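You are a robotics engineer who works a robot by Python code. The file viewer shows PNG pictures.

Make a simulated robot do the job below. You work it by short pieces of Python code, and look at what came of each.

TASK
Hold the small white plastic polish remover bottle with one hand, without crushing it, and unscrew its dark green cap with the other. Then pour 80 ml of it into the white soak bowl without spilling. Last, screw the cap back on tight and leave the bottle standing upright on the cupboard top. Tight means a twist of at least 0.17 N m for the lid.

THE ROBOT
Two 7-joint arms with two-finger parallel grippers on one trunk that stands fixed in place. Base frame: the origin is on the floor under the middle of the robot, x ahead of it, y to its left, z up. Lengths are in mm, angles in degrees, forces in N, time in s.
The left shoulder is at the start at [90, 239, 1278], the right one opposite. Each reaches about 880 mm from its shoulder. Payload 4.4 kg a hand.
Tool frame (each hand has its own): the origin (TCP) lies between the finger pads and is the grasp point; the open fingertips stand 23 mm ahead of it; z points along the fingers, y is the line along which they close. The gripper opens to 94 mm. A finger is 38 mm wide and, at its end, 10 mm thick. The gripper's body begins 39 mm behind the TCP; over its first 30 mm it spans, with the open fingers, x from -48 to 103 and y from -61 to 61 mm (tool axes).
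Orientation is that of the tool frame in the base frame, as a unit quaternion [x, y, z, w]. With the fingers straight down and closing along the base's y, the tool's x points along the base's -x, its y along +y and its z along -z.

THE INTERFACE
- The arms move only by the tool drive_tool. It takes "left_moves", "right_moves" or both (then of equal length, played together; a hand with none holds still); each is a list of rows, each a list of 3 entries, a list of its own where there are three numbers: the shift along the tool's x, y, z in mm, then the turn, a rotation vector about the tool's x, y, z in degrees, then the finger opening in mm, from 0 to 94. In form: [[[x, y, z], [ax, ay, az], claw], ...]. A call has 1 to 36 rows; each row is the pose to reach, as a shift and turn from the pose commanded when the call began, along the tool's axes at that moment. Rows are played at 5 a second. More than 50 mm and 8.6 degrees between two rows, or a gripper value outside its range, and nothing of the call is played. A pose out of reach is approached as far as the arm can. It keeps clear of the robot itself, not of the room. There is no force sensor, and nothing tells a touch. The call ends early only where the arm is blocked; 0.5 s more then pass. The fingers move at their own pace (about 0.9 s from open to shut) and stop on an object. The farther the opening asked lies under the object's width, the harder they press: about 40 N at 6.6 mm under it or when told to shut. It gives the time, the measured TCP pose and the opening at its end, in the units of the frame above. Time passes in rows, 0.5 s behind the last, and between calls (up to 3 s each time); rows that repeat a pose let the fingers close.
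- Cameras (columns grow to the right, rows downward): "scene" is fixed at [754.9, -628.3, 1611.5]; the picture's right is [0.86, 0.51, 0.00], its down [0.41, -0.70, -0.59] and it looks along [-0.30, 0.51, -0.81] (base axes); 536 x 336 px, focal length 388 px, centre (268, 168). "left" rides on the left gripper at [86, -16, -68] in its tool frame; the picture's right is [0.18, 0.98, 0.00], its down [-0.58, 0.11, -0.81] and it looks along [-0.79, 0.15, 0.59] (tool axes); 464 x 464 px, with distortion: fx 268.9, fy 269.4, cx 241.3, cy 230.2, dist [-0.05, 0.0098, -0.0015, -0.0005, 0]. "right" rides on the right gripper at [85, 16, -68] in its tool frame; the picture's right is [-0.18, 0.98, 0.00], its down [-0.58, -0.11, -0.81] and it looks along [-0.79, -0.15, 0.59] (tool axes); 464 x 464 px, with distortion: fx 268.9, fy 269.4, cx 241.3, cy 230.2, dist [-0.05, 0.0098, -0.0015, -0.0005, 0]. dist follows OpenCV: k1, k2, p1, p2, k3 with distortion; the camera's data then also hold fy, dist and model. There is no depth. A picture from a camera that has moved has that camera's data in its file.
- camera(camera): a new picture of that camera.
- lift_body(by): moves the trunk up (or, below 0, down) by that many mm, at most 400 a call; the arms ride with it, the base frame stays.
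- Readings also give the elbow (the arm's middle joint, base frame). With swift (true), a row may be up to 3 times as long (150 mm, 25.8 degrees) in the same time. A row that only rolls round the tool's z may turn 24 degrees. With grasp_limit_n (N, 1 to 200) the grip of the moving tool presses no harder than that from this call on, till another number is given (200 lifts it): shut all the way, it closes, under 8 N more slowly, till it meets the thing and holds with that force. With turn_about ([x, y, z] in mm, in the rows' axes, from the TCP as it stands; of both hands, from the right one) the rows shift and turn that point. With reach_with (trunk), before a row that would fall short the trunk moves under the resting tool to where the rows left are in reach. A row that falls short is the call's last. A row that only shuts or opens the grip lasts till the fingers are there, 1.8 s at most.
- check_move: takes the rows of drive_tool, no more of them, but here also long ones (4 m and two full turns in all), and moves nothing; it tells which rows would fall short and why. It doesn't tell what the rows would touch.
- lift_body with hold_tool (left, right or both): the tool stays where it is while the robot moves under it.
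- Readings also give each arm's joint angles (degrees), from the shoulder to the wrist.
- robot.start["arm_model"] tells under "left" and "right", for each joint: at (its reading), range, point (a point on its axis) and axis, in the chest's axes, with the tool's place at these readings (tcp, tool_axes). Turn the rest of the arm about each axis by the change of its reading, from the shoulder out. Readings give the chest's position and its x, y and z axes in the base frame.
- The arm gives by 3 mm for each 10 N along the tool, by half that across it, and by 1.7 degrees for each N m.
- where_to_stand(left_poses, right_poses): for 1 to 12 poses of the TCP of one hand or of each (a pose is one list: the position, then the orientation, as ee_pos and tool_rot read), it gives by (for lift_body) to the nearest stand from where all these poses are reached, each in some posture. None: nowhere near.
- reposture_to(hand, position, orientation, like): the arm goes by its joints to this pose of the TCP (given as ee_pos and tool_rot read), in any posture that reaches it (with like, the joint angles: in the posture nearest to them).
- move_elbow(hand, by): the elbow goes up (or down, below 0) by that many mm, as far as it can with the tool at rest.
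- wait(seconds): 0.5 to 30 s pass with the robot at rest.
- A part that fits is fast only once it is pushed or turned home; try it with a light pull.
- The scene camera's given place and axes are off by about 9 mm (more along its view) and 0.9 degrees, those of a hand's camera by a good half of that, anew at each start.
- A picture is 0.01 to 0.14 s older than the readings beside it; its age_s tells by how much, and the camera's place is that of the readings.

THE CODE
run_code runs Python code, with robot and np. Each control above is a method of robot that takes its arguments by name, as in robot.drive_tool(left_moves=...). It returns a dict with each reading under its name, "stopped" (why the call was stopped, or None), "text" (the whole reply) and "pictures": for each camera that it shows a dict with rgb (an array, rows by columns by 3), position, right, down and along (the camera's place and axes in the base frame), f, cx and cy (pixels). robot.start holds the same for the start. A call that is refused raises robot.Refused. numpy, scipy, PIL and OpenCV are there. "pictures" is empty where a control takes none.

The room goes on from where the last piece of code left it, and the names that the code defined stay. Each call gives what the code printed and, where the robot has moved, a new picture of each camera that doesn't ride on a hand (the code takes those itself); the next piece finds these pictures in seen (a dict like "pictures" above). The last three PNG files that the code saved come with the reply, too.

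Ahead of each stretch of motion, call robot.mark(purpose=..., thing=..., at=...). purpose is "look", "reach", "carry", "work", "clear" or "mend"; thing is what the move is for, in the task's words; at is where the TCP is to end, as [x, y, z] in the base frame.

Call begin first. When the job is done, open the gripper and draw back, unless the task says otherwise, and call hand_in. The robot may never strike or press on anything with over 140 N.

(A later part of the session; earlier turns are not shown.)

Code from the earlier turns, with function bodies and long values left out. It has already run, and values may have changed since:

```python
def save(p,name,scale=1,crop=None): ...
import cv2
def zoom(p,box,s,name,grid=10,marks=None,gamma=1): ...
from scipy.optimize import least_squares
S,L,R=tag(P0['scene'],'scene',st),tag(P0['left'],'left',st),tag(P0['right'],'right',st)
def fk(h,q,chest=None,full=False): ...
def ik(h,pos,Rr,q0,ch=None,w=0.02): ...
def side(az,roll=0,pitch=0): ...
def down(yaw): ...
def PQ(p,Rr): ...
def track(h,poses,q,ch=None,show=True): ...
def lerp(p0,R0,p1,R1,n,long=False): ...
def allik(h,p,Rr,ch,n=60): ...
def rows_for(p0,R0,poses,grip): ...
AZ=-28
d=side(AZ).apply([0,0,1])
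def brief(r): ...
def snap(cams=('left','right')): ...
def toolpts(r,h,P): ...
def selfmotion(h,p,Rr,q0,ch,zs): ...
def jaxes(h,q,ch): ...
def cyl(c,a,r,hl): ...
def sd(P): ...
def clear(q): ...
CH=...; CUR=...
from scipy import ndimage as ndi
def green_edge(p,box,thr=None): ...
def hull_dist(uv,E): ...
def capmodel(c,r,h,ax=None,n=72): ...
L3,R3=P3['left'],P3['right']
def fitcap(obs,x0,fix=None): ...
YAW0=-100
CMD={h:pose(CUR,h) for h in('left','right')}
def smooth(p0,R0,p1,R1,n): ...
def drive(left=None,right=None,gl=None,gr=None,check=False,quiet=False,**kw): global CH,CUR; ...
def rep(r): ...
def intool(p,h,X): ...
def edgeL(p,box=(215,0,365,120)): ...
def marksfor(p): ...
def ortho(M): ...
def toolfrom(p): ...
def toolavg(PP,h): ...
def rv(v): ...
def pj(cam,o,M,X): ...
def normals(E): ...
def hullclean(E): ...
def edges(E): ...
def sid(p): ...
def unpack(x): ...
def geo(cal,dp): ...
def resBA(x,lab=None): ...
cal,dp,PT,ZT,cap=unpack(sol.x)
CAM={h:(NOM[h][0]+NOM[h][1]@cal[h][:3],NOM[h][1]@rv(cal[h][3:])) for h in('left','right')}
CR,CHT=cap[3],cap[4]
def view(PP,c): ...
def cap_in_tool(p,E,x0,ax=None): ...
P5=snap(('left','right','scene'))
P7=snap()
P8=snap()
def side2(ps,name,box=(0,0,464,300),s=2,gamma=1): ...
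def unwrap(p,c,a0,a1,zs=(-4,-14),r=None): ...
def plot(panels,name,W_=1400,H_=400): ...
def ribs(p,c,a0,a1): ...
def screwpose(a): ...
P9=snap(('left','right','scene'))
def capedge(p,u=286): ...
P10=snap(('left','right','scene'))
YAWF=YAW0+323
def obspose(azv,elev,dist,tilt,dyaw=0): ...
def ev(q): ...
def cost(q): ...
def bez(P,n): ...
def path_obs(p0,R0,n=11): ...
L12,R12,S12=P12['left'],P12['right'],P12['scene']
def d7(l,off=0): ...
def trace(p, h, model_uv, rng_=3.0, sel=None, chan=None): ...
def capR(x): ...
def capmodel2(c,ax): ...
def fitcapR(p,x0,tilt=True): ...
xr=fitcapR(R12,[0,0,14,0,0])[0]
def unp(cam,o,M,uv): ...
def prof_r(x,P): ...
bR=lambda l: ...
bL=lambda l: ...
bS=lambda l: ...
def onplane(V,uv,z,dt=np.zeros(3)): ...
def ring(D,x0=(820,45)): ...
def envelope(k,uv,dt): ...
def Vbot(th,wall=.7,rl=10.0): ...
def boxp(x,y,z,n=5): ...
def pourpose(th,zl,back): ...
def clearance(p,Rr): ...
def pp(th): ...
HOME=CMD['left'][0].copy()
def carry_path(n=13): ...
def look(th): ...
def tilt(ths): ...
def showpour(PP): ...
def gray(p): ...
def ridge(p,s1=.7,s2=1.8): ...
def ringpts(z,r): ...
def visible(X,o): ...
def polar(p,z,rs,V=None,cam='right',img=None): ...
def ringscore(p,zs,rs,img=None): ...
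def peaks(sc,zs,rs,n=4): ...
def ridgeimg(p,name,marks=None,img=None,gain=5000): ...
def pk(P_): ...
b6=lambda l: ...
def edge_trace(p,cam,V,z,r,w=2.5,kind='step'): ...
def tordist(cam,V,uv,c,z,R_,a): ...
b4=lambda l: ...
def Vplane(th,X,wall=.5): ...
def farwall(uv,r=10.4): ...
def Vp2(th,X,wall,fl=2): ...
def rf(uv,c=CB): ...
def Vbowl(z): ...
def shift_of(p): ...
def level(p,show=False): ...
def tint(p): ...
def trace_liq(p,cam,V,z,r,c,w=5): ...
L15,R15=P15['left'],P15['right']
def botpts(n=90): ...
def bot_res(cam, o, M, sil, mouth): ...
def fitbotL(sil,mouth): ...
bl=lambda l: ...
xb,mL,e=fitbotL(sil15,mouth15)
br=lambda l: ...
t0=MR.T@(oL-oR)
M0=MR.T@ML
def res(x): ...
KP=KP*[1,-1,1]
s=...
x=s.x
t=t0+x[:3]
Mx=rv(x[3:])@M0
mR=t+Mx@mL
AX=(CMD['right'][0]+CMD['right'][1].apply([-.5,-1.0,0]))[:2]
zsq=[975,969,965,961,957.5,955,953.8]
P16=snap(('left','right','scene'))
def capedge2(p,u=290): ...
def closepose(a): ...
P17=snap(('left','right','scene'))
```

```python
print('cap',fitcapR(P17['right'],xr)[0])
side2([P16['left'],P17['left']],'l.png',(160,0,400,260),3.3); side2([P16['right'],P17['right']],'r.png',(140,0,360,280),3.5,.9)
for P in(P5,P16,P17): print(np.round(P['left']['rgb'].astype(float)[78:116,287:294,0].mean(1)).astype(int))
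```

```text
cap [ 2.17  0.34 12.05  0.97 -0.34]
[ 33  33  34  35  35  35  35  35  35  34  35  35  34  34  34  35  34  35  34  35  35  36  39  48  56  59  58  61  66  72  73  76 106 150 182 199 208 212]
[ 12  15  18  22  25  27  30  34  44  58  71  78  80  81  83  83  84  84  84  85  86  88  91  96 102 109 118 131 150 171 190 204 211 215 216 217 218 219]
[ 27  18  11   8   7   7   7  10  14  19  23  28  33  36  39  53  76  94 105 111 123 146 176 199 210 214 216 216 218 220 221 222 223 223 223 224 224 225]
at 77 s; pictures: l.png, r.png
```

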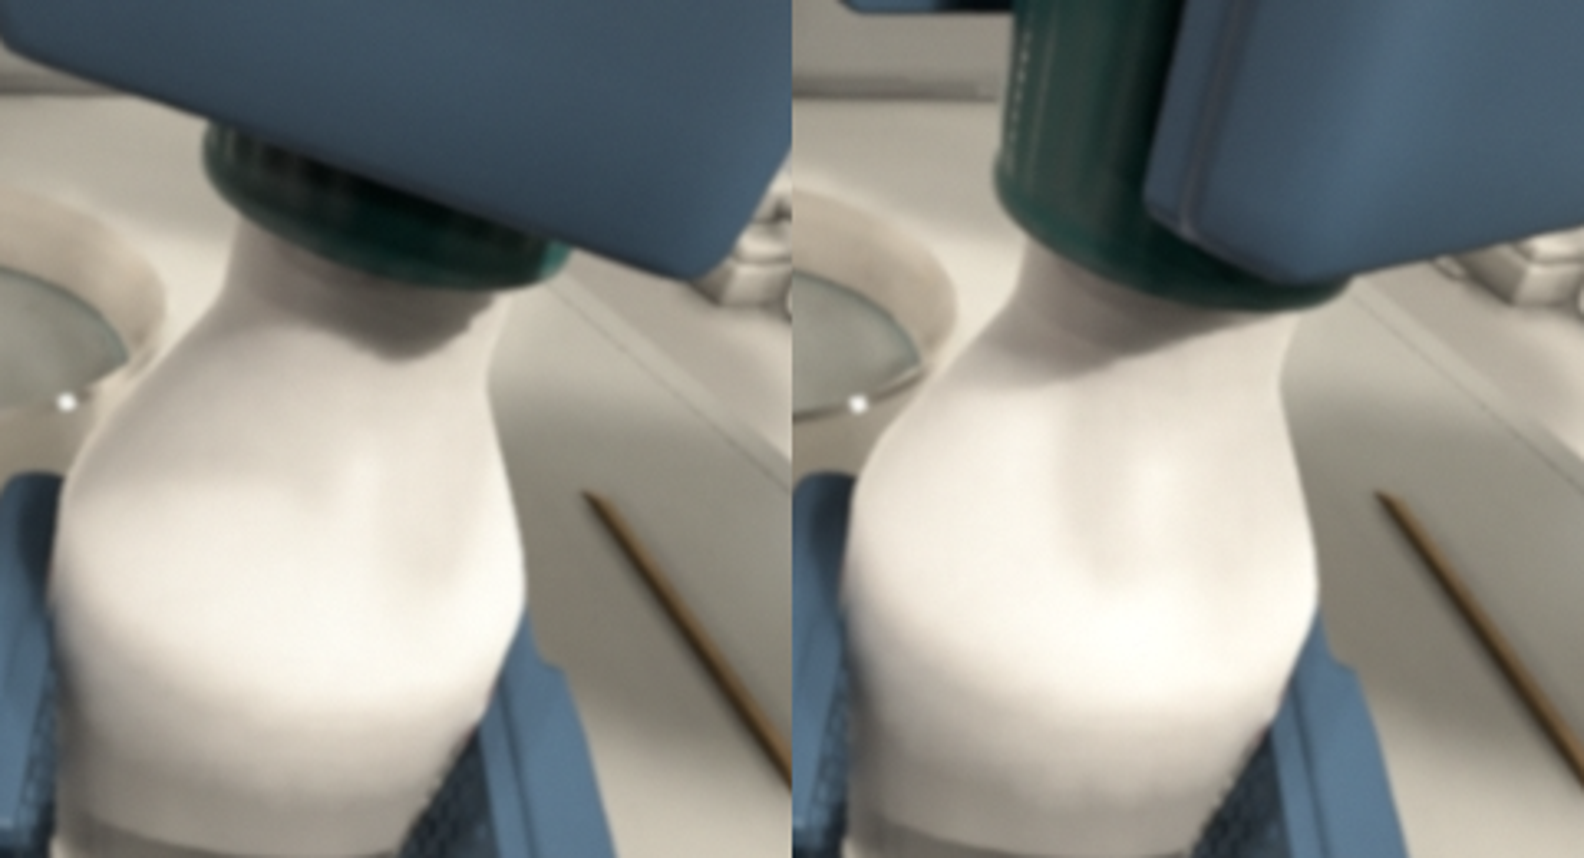

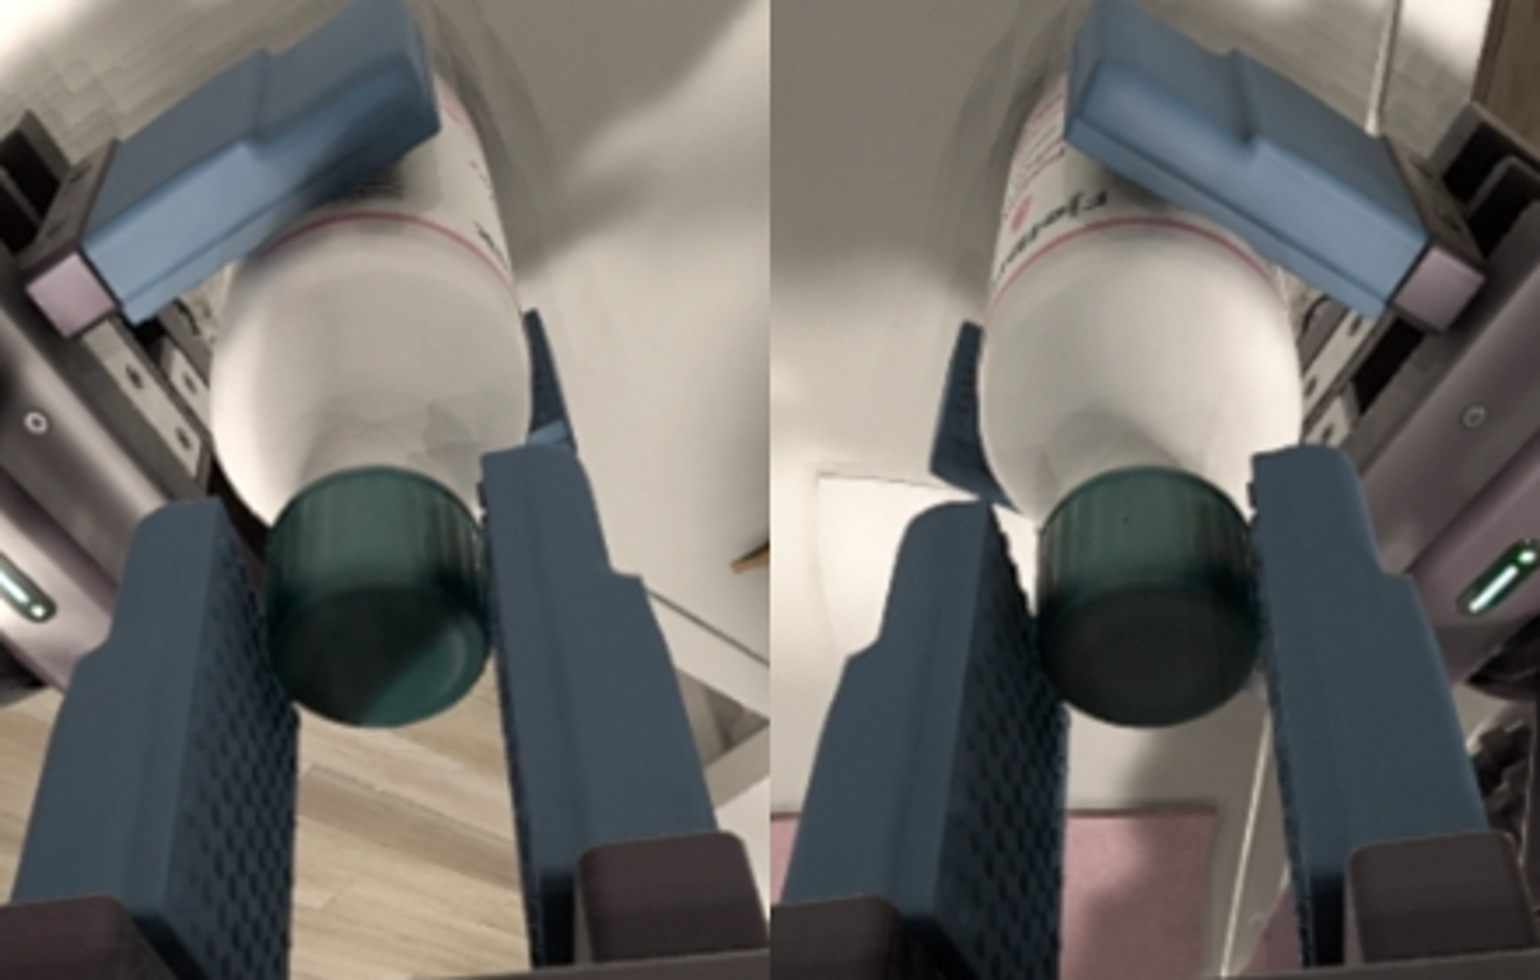

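```python
def twist(pa,pb,V,show=False):
    # small motion of the left hand between two pictures, from the still background
    ga=cv2.cvtColor(pa['rgb'],cv2.COLOR_RGB2GRAY).astype(np.float32); gb=cv2.cvtColor(pb['rgb'],cv2.COLOR_RGB2GRAY).astype(np.float32)
    f=lambda g:np.clip(128+900*(ndi.gaussian_filter(np.log(g+5),1)-ndi.gaussian_filter(np.log(g+5),3.5)),0,255).astype(np.uint8)
    A,B=f(ga),f(gb); m=np.zeros_like(A)
    for b in[(3,3,32,50),(350,95,460,135),(330,142,460,262),(55,70,165,135),(5,200,80,225),(410,275,460,330)]: m[b[1]:b[3],b[0]:b[2]]=255
    p0=cv2.goodFeaturesToTrack(A,200,.02,5,mask=m); p1,stt,err=cv2.calcOpticalFlowPyrLK(A,B,p0,None,winSize=(15,15),maxLevel=1)
    ok=(stt[:,0]==1)&(err[:,0]<np.percentile(err,70)); p0=p0[ok,0].astype(float); p1=p1[ok,0].astype(float)
    X=onplane(('left',)+V,p0,802.); tcp=V[0]-side(AZ).apply(CAM['left'][0])
    def res(x):
        Rm=rv(x[3:]); return np.r_[((pj('left',tcp+x[:3]+Rm@(V[0]-tcp),Rm@V[1],X)-p1)/.2).ravel(),x[:3]/1.0]
    s=least_squares(res,np.zeros(6),loss='cauchy'); return np.round(s.x,2),len(p0),round(float(np.median(np.abs(s.fun))*.2),2)
VL16=view(P16,'left')
print('17 vs 16',twist(P16['left'],P17['left'],VL16))
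print('8 vs 5',twist(P5['left'],P8['left'],view(P5,'left')),'9',twist(P5['left'],P9['left'],view(P5,'left')),'12',twist(P5['left'],L12,view(P5,'left')))
robot.mark(purpose='work',thing='dark green cap',at=[float(v) for v in closepose(65)[0]])
r=drive(right=[closepose(a) for a in(188,168,148,128,109,92,77,65)])
P18=snap(('left','right','scene')); print('cap',fitcapR(P18['right'],xr)[0],twist(P16['left'],P18['left'],VL16))
print(np.round(P18['left']['rgb'].astype(float)[78:116,287:294,0].mean(1)).astype(int))
side2([P17['left'],P18['left']],'l.png',(160,0,400,260),3.3); side2([P8['right'],P18['right']],'r.png',(140,0,360,280),3.5,.9); side2([P16['scene'],P17['scene'],P18['scene']],'s.png',(270,215,315,268),11)
```

```text
17 vs 16 (array([-0.01, -0.44, -0.29,  0.13, -0.28, -0.01]), 42, 0.12)
8 vs 5 (array([ 0.01, -0.07, -0.07,  0.2 , -0.03,  0.09]), 52, 0.11) 9 (array([ 0.22, -0.24, -0.32,  0.23, -0.03,  0.13]), 52, 0.11) 12 (array([0.12, 0.27, 0.12, 0.04, 0.02, 0.11]), 52, 0.12)
t 79.3 stopped None []
  left [ 622.2 -271.9  856.4] err [ 0.15  0.01 -0.5 ] rot err(base) [-0.04 -0.16 -0.15] gap 45.6 q [109.9, 9.4, -96.0, 90.7, -19.8, -82.0, -72.2] elbow [558.0, 120.7, 969.7]
  right [ 619.9 -271.2  950.3] err [0.94 3.24 0.3 ] rot err(base) [ 0.12 -0.4   0.67] gap 26.5 q [104.0, 88.9, -65.6, 122.9, 96.2, -86.1, 94.0] elbow [417.9, -554.5, 1127.4]
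cap [ 2.46  0.36 12.1   1.29 -1.95] (array([ 0.1 ,  0.02,  0.07, -0.18,  0.11, -0.27]), 42, 0.11)
[ 33  33  33  33  33  34  34  35  35  35  35  36  37  41  50  61  67  67  63  62  66  69  68  70  90 122 150 179 202 213 215 216 218 218 219 219 219 220]
at 79 s; pictures: scene, l.png, r.png, s.png
```

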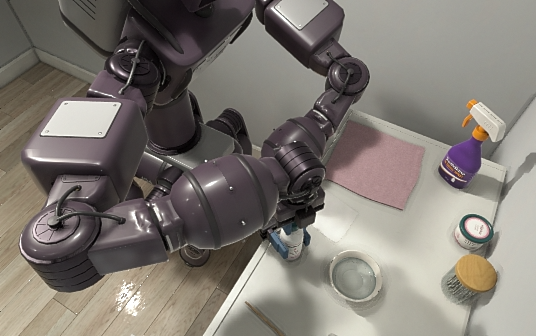

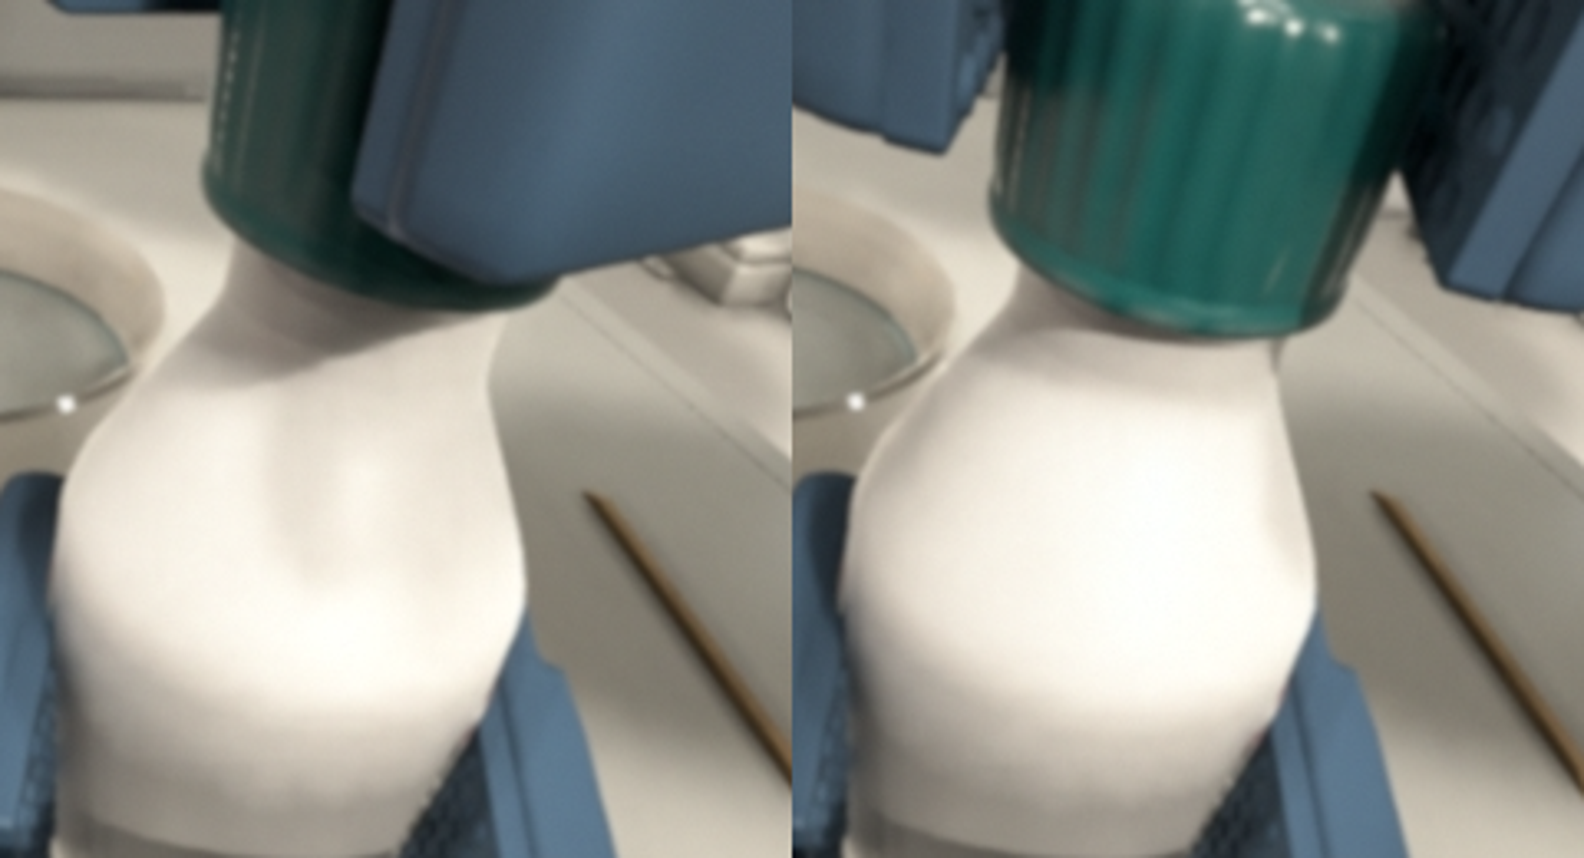

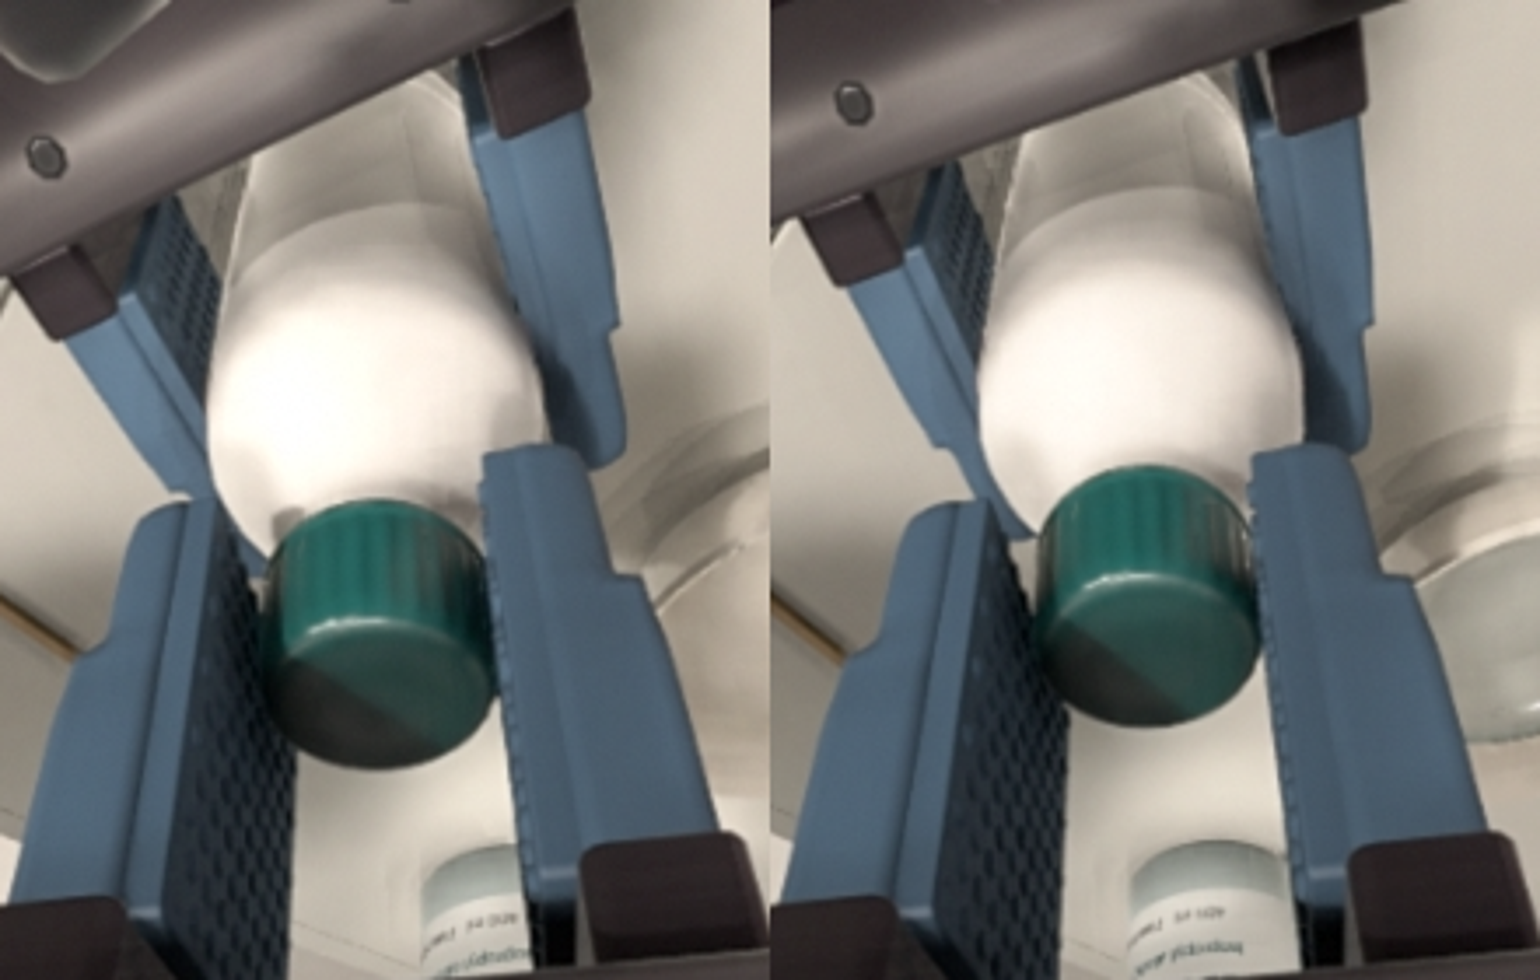

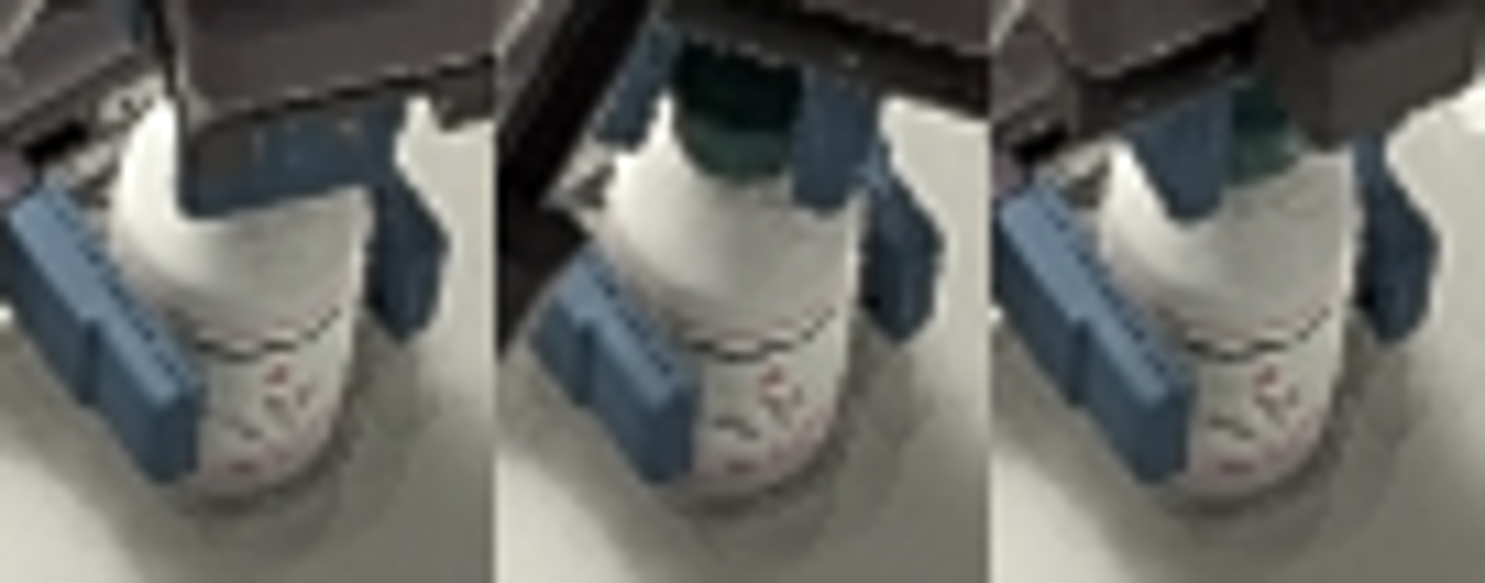

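```python
robot.mark(purpose='work',thing='dark green cap',at=[float(v) for v in closepose(51)[0]])
r=drive(right=[closepose(a) for a in(61,56,51)])
P19=snap(('left','right','scene')); print('cap',fitcapR(P19['right'],xr)[0],twist(P16['left'],P19['left'],VL16))
print(np.round(P19['left']['rgb'].astype(float)[90:116,287:294,0].mean(1)).astype(int))
print('right yaw err by picture',[np.degrees((toolfrom(P['right'])[1]*down(YAW0+a).inv()).as_rotvec())[2].round(2) for P,a in((P7,0),(P8,60),(P9,105),(P10,250),(P16,323),(P17,200),(P18,65),(P19,51))])
side2([P18['left'],P19['left']],'l.png',(200,0,360,260),5); side2([P17['scene'],P18['scene'],P19['scene']],'s.png',(270,215,315,268),11)
plot([([ribs(P18['left'],[79.3,0,-.6],-50,60),ribs(P19['left'],[79.3,0,-.6],-50,60)],(-50,60),(-.1,.1),10,.05),
      ([ribs(P18['right'],[0,0,14.2],-75,55),ribs(P19['right'],[0,0,14.2],-75,55)],(-75,55),(-.1,.1),10,.05)],'r.png')
```

```text
t 80.1 stopped None []
  left [ 622.1 -271.9  856.5] err [ 0.05  0.01 -0.4 ] rot err(base) [ 0.04 -0.18 -0.58] gap 45.6 q [110.0, 9.6, -96.0, 90.9, -19.8, -81.8, -72.2] elbow [562.7, 122.8, 965.1]
  right [ 620.2 -271.4  950.2] err [1.24 3.04 0.2 ] rot err(base) [ 0.17 -0.46  1.1 ] gap 26.5 q [103.7, 88.9, -65.3, 122.8, 96.2, -86.3, 107.5] elbow [417.9, -554.5, 1127.4]
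cap [ 2.33  0.38 12.19  1.49 -1.61] (array([-0.02,  0.11,  0.16, -0.17,  0.17, -0.53]), 42, 0.09)
[ 42  43  50  60  68  69  67  67  73  77  77  74  79  94 106 110 114 119 124 131 137 144 151 161 175 192]
right yaw err by picture [np.float64(0.11), np.float64(0.38), np.float64(0.24), np.float64(0.34), np.float64(0.27), np.float64(0.35), np.float64(0.59), np.float64(1.02)]
at 80 s; pictures: scene, l.png, s.png, r.png
```

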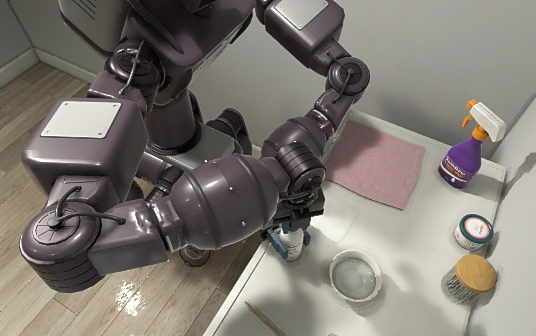

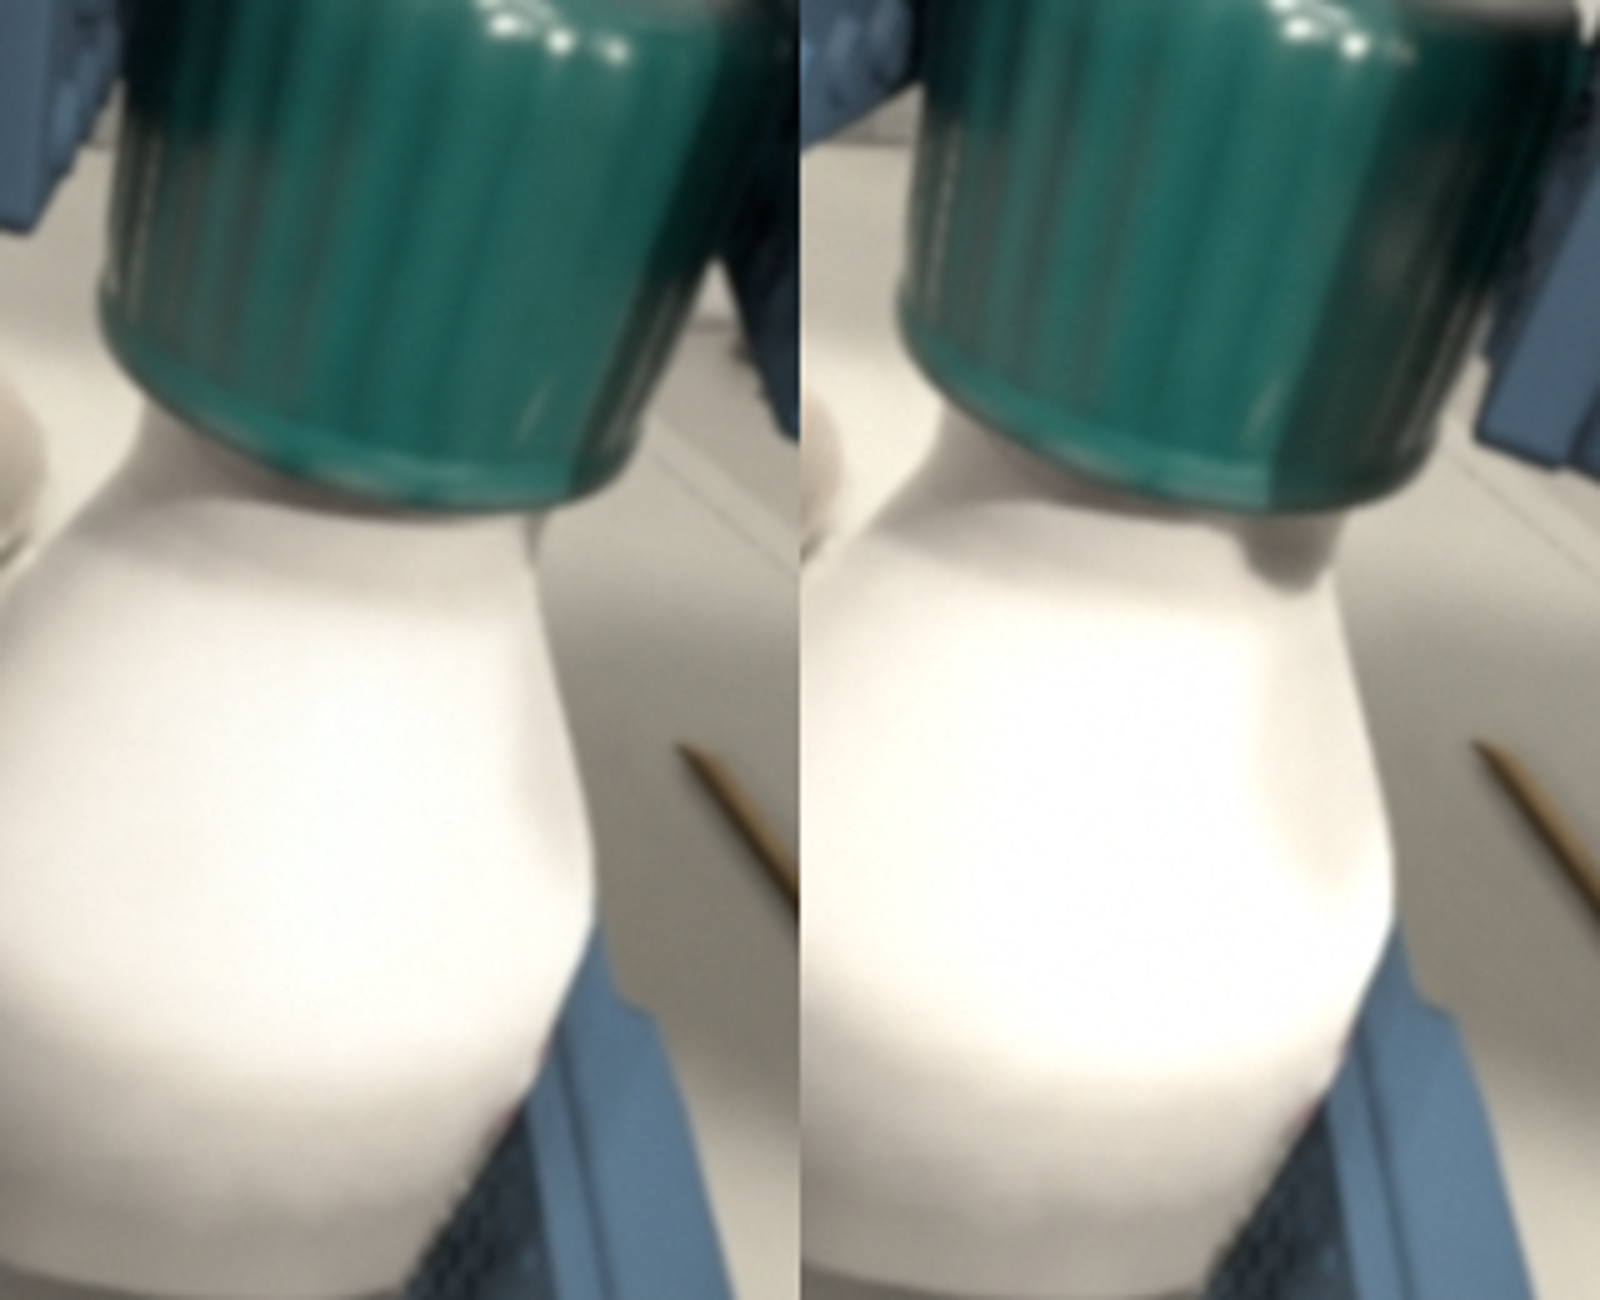

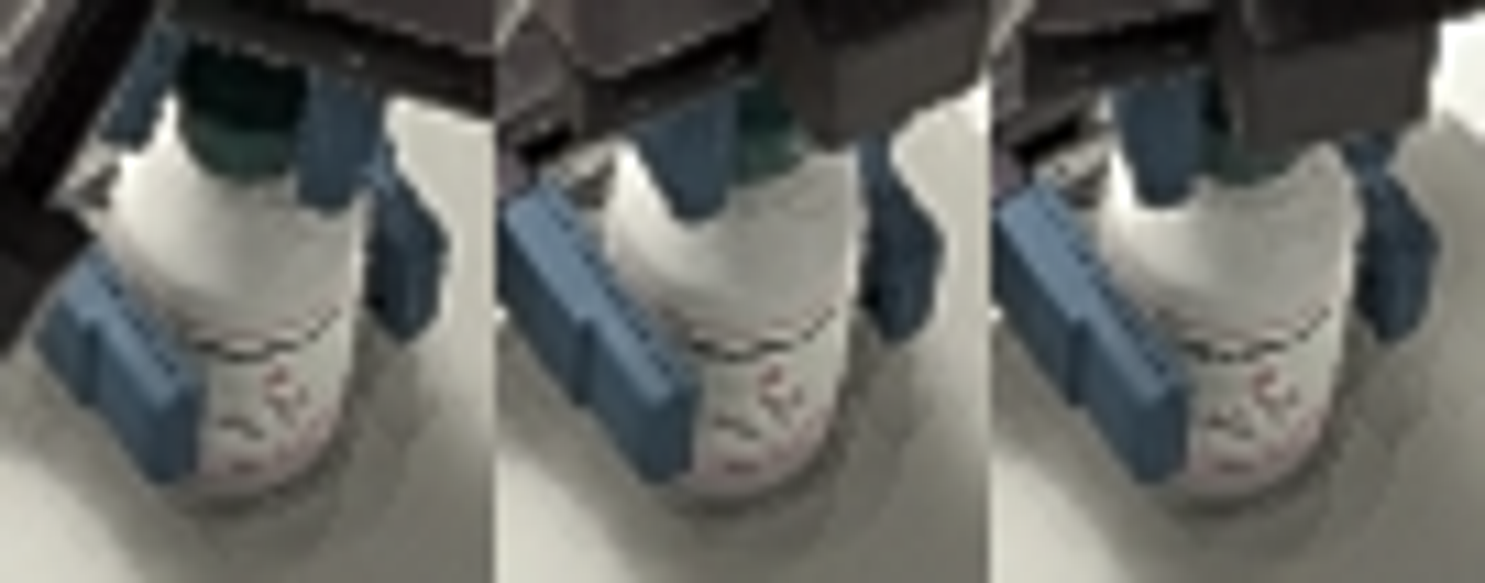

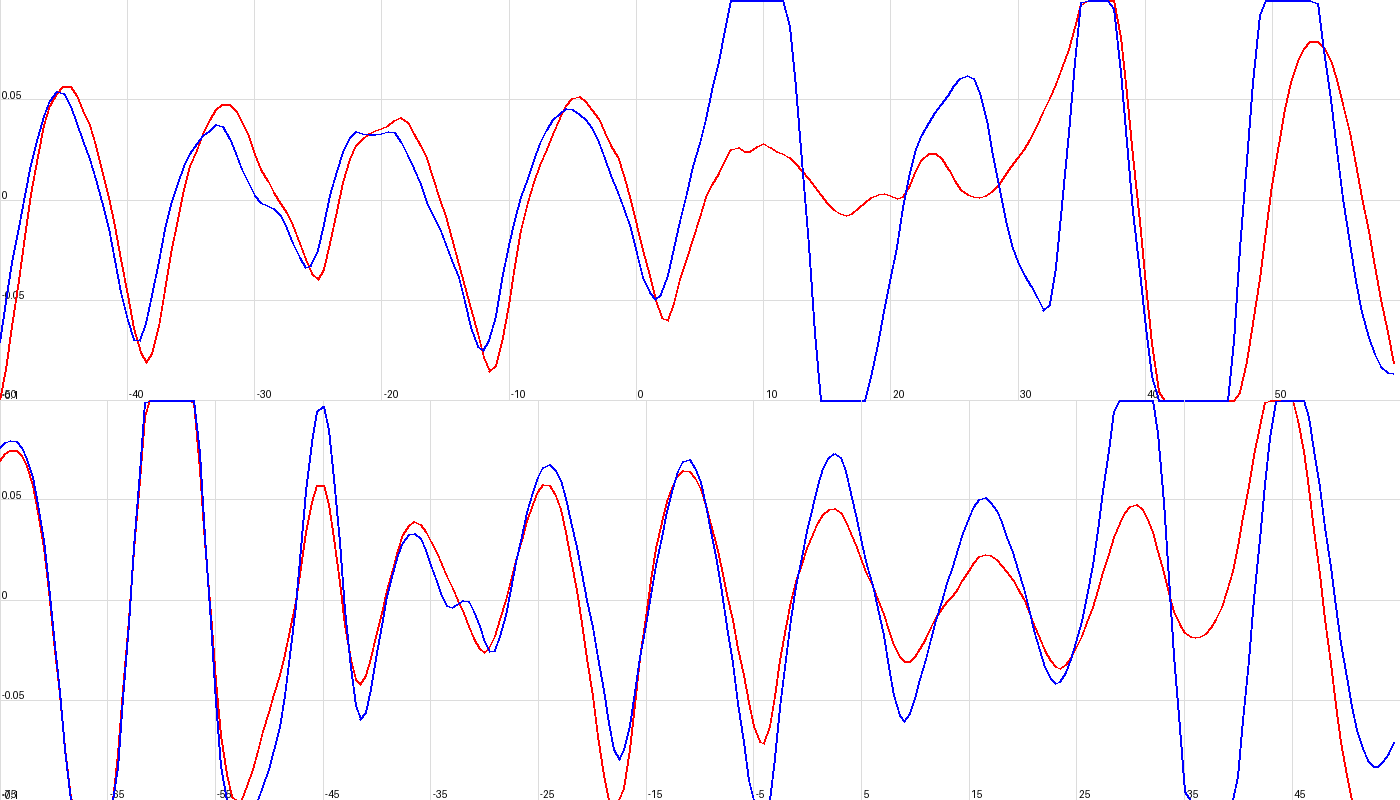

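```python
pl0,Rl0=CMD['left']; pr0,Rr0=CMD['right']
endL=pl0-100*d+[0,0,45]; endR=pr0+[-40,-50,85]; n=8
_,PLp=bez([pl0,pl0-55*d+[0,0,3],endL],n); _,PRp=bez([pr0,pr0+[0,0,70],endR],n)
pL=[(p,Rl0) for p in PLp]; pR=[(p,Rr0) for p in PRp]
q=CUR['left_joint angles']
for p,Rr in pL: q,e=ik('left',p,Rr,q,CH)
c=drive(pL,pR,80,46,check=True); print(c,'left elbow',fk('left',q,CH,True)[2][3])
robot.mark(purpose='clear',thing='polish remover bottle',at=[float(v) for v in endL])
r=drive([CMD['left']],[CMD['right']],80,46)
if c.startswith('every') and r['left_finger_gap']>70 and r['right_finger_gap']>40:
    r=drive(pL,pR,80,46)
P20=snap(('left','right','scene')); save(P20['left'],'l.png',2); save(P20['right'],'r.png',2); save(P20['scene'],'s.png',3)
```

```text
every row is in reach left elbow [569.43 138.15 980.24]
t 81.0 stopped None []
  left [ 622.4 -272.6  856.6] err [ 0.35 -0.69 -0.3 ] rot err(base) [ 0.08 -0.02 -0.07] gap 79.3 q [110.0, 9.5, -95.9, 90.7, -19.7, -82.1, -72.3] elbow [563.0, 125.3, 970.9]
  right [ 619.3 -271.9  948.9] err [ 0.34  2.54 -1.1 ] rot err(base) [-0.26 -0.01 -0.03] gap 45.6 q [103.7, 88.8, -65.4, 122.8, 96.2, -86.7, 108.5] elbow [419.0, -550.7, 1127.5]
t 83.1 stopped None []
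  left [ 533.4 -224.9  902.4] err [-0.35  0.07  0.5 ] rot err(base) [ 0.    0.   -0.15] gap 79.3 q [111.1, 12.5, -95.1, 111.8, -18.8, -99.0, -78.6] elbow [572.2, 138.6, 982.7]
  right [ 579.7 -323.  1033.8] err [ 0.74  1.44 -1.2 ] rot err(base) [-0.26 -0.01 -0.03] gap 45.6 q [109.1, 101.6, -60.6, 126.0, 107.5, -92.5, 101.9] elbow [347.9, -581.4, 1172.9]
at 83 s; pictures: scene, l.png, r.png, s.png
```

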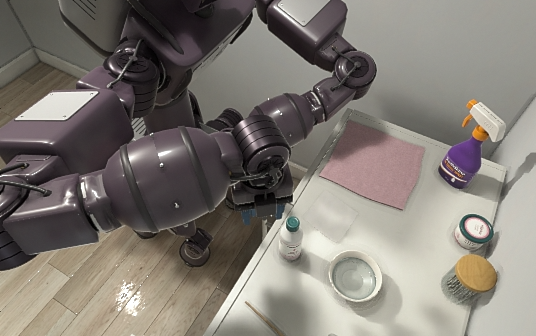

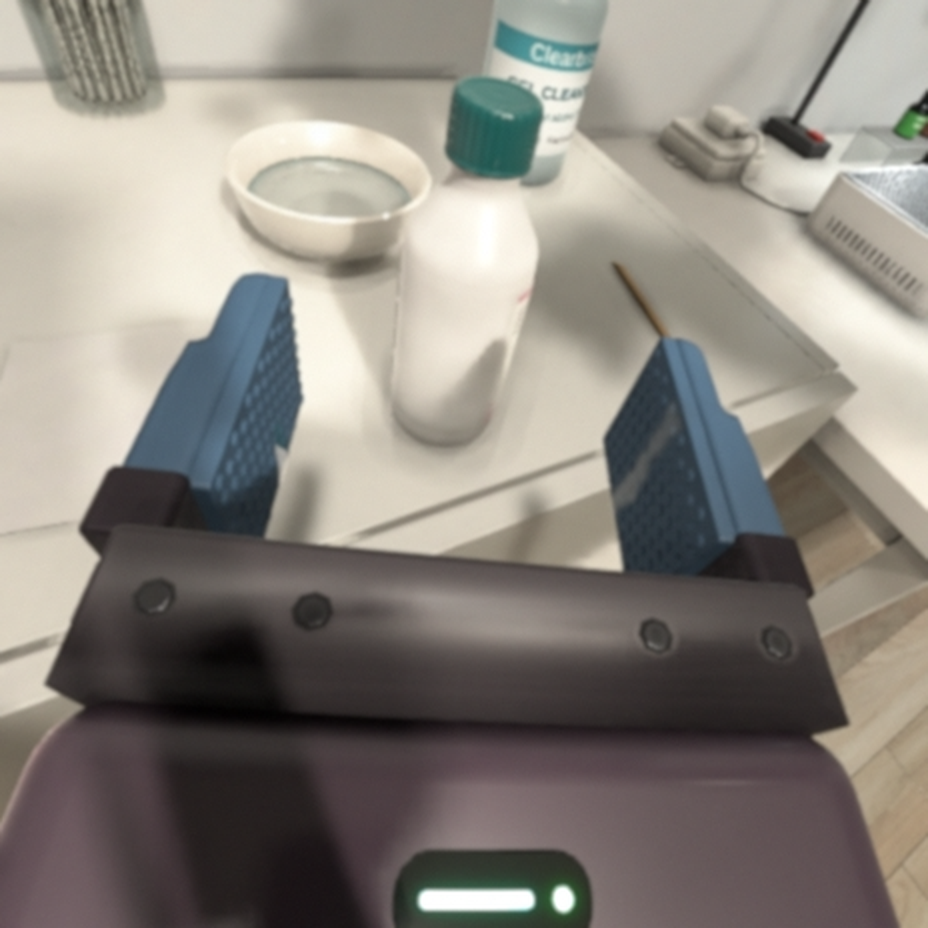

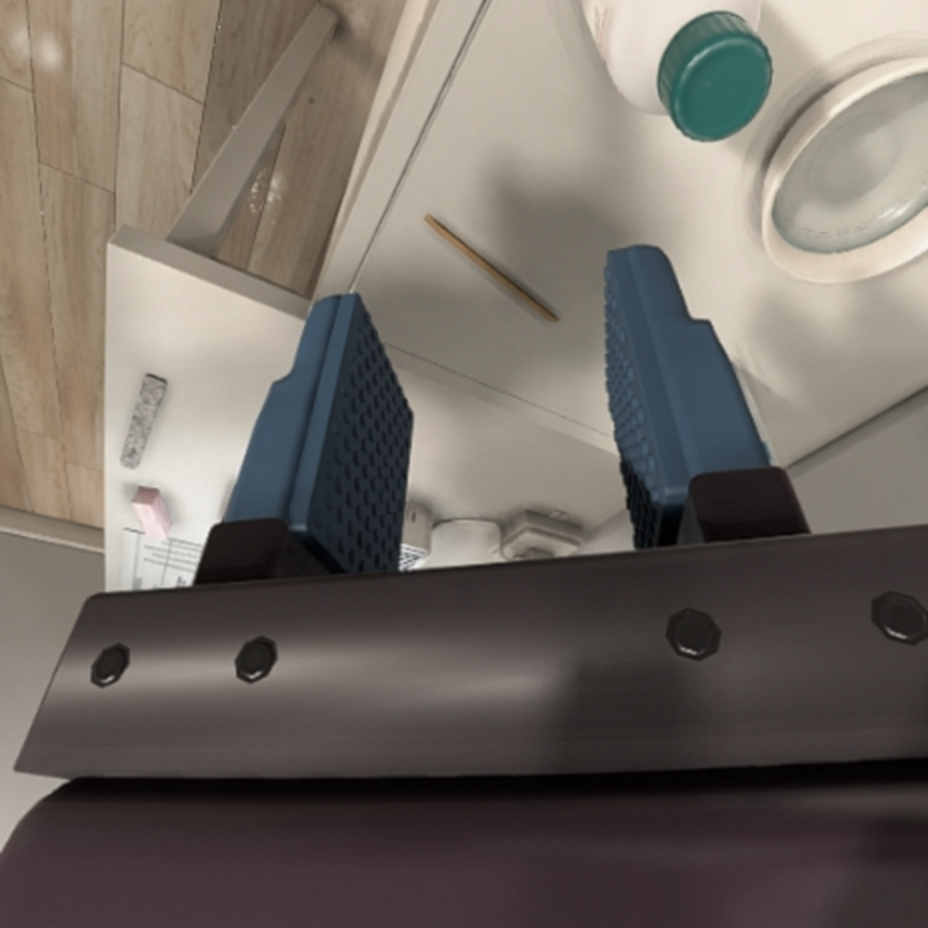

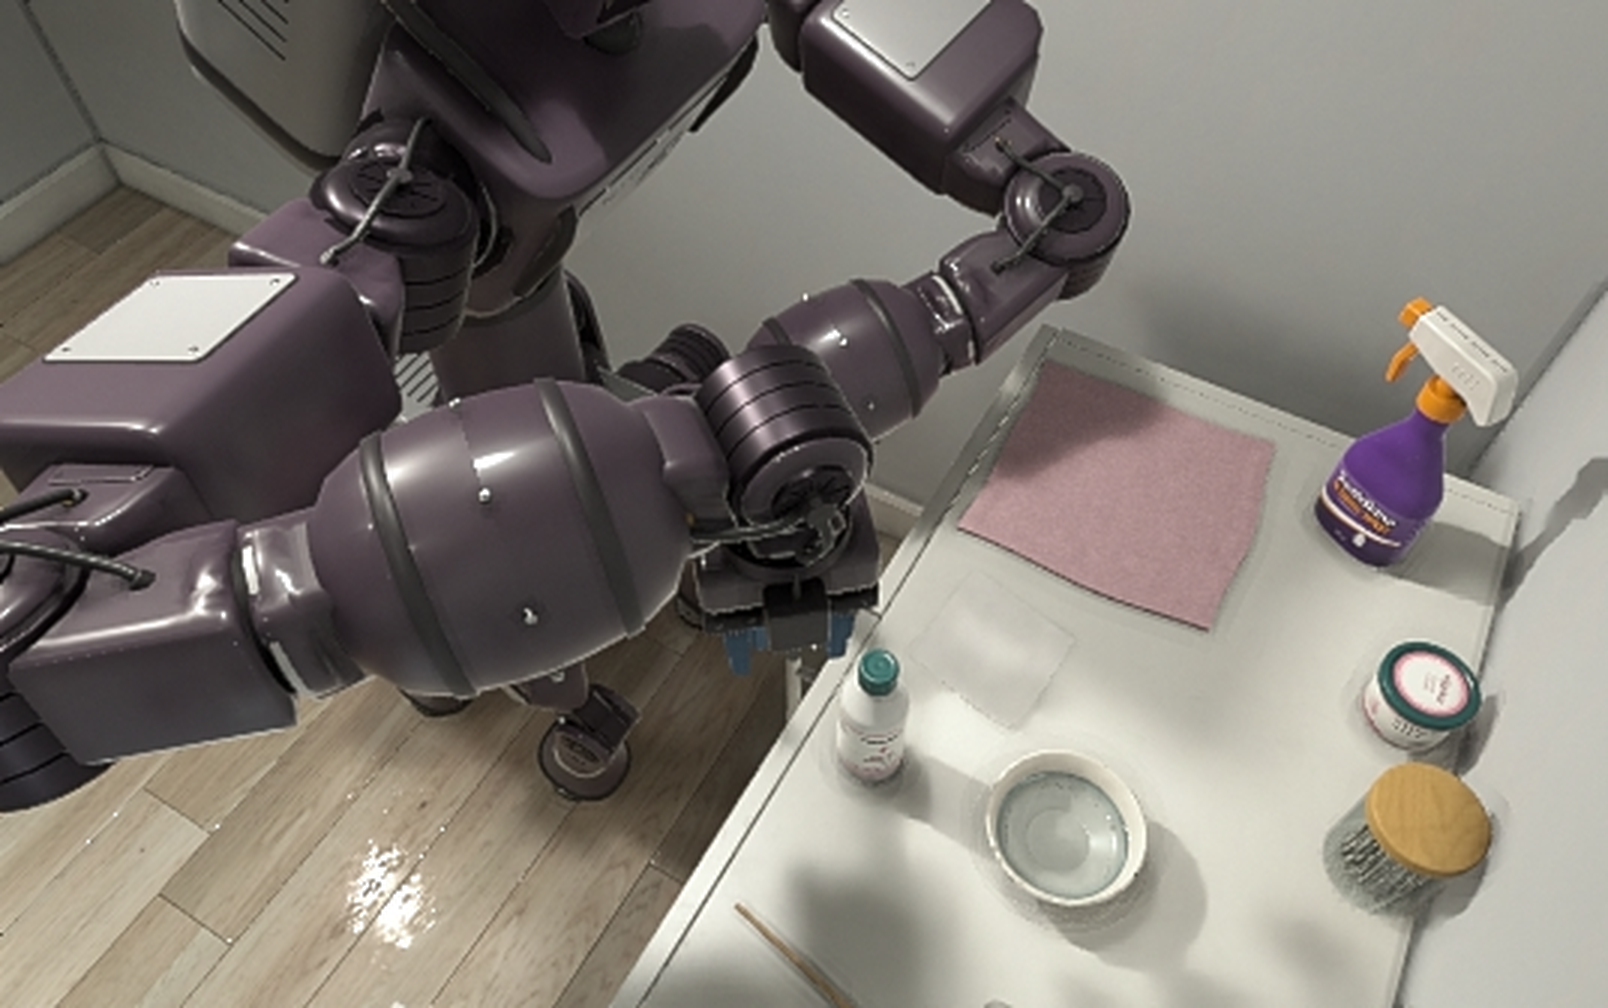

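```python
ER20=green_edge(P20['right'],(320,0,395,80)); E,N=edges(ER20); V=view(P20,'right')
EL20=green_edge(P20['left'],(215,33,280,95)); E2,N2=edges(EL20); V2=view(P20,'left')
s=least_squares(lambda x:np.r_[(E*N).sum(1)-(N@pj('right',*V,capmodel(x,CR,CHT)).T).max(1)+.4,(E2*N2).sum(1)-(N2@pj('left',*V2,capmodel(x,CR,CHT)).T).max(1)+.4],cap[:3],loss='soft_l1',f_scale=.5)
print('cap top now',s.x,'at start',cap[:3])
side2([S,P20['scene']],'s.png',(200,100,400,336),4); side2([L3,P20['left']],'l.png',(170,30,300,250),5,1.4)
```

```text
cap top now [ 621.74 -272.34  934.69] at start [ 622.45 -271.63  935.58]
at 83 s; pictures: s.png, l.png
```

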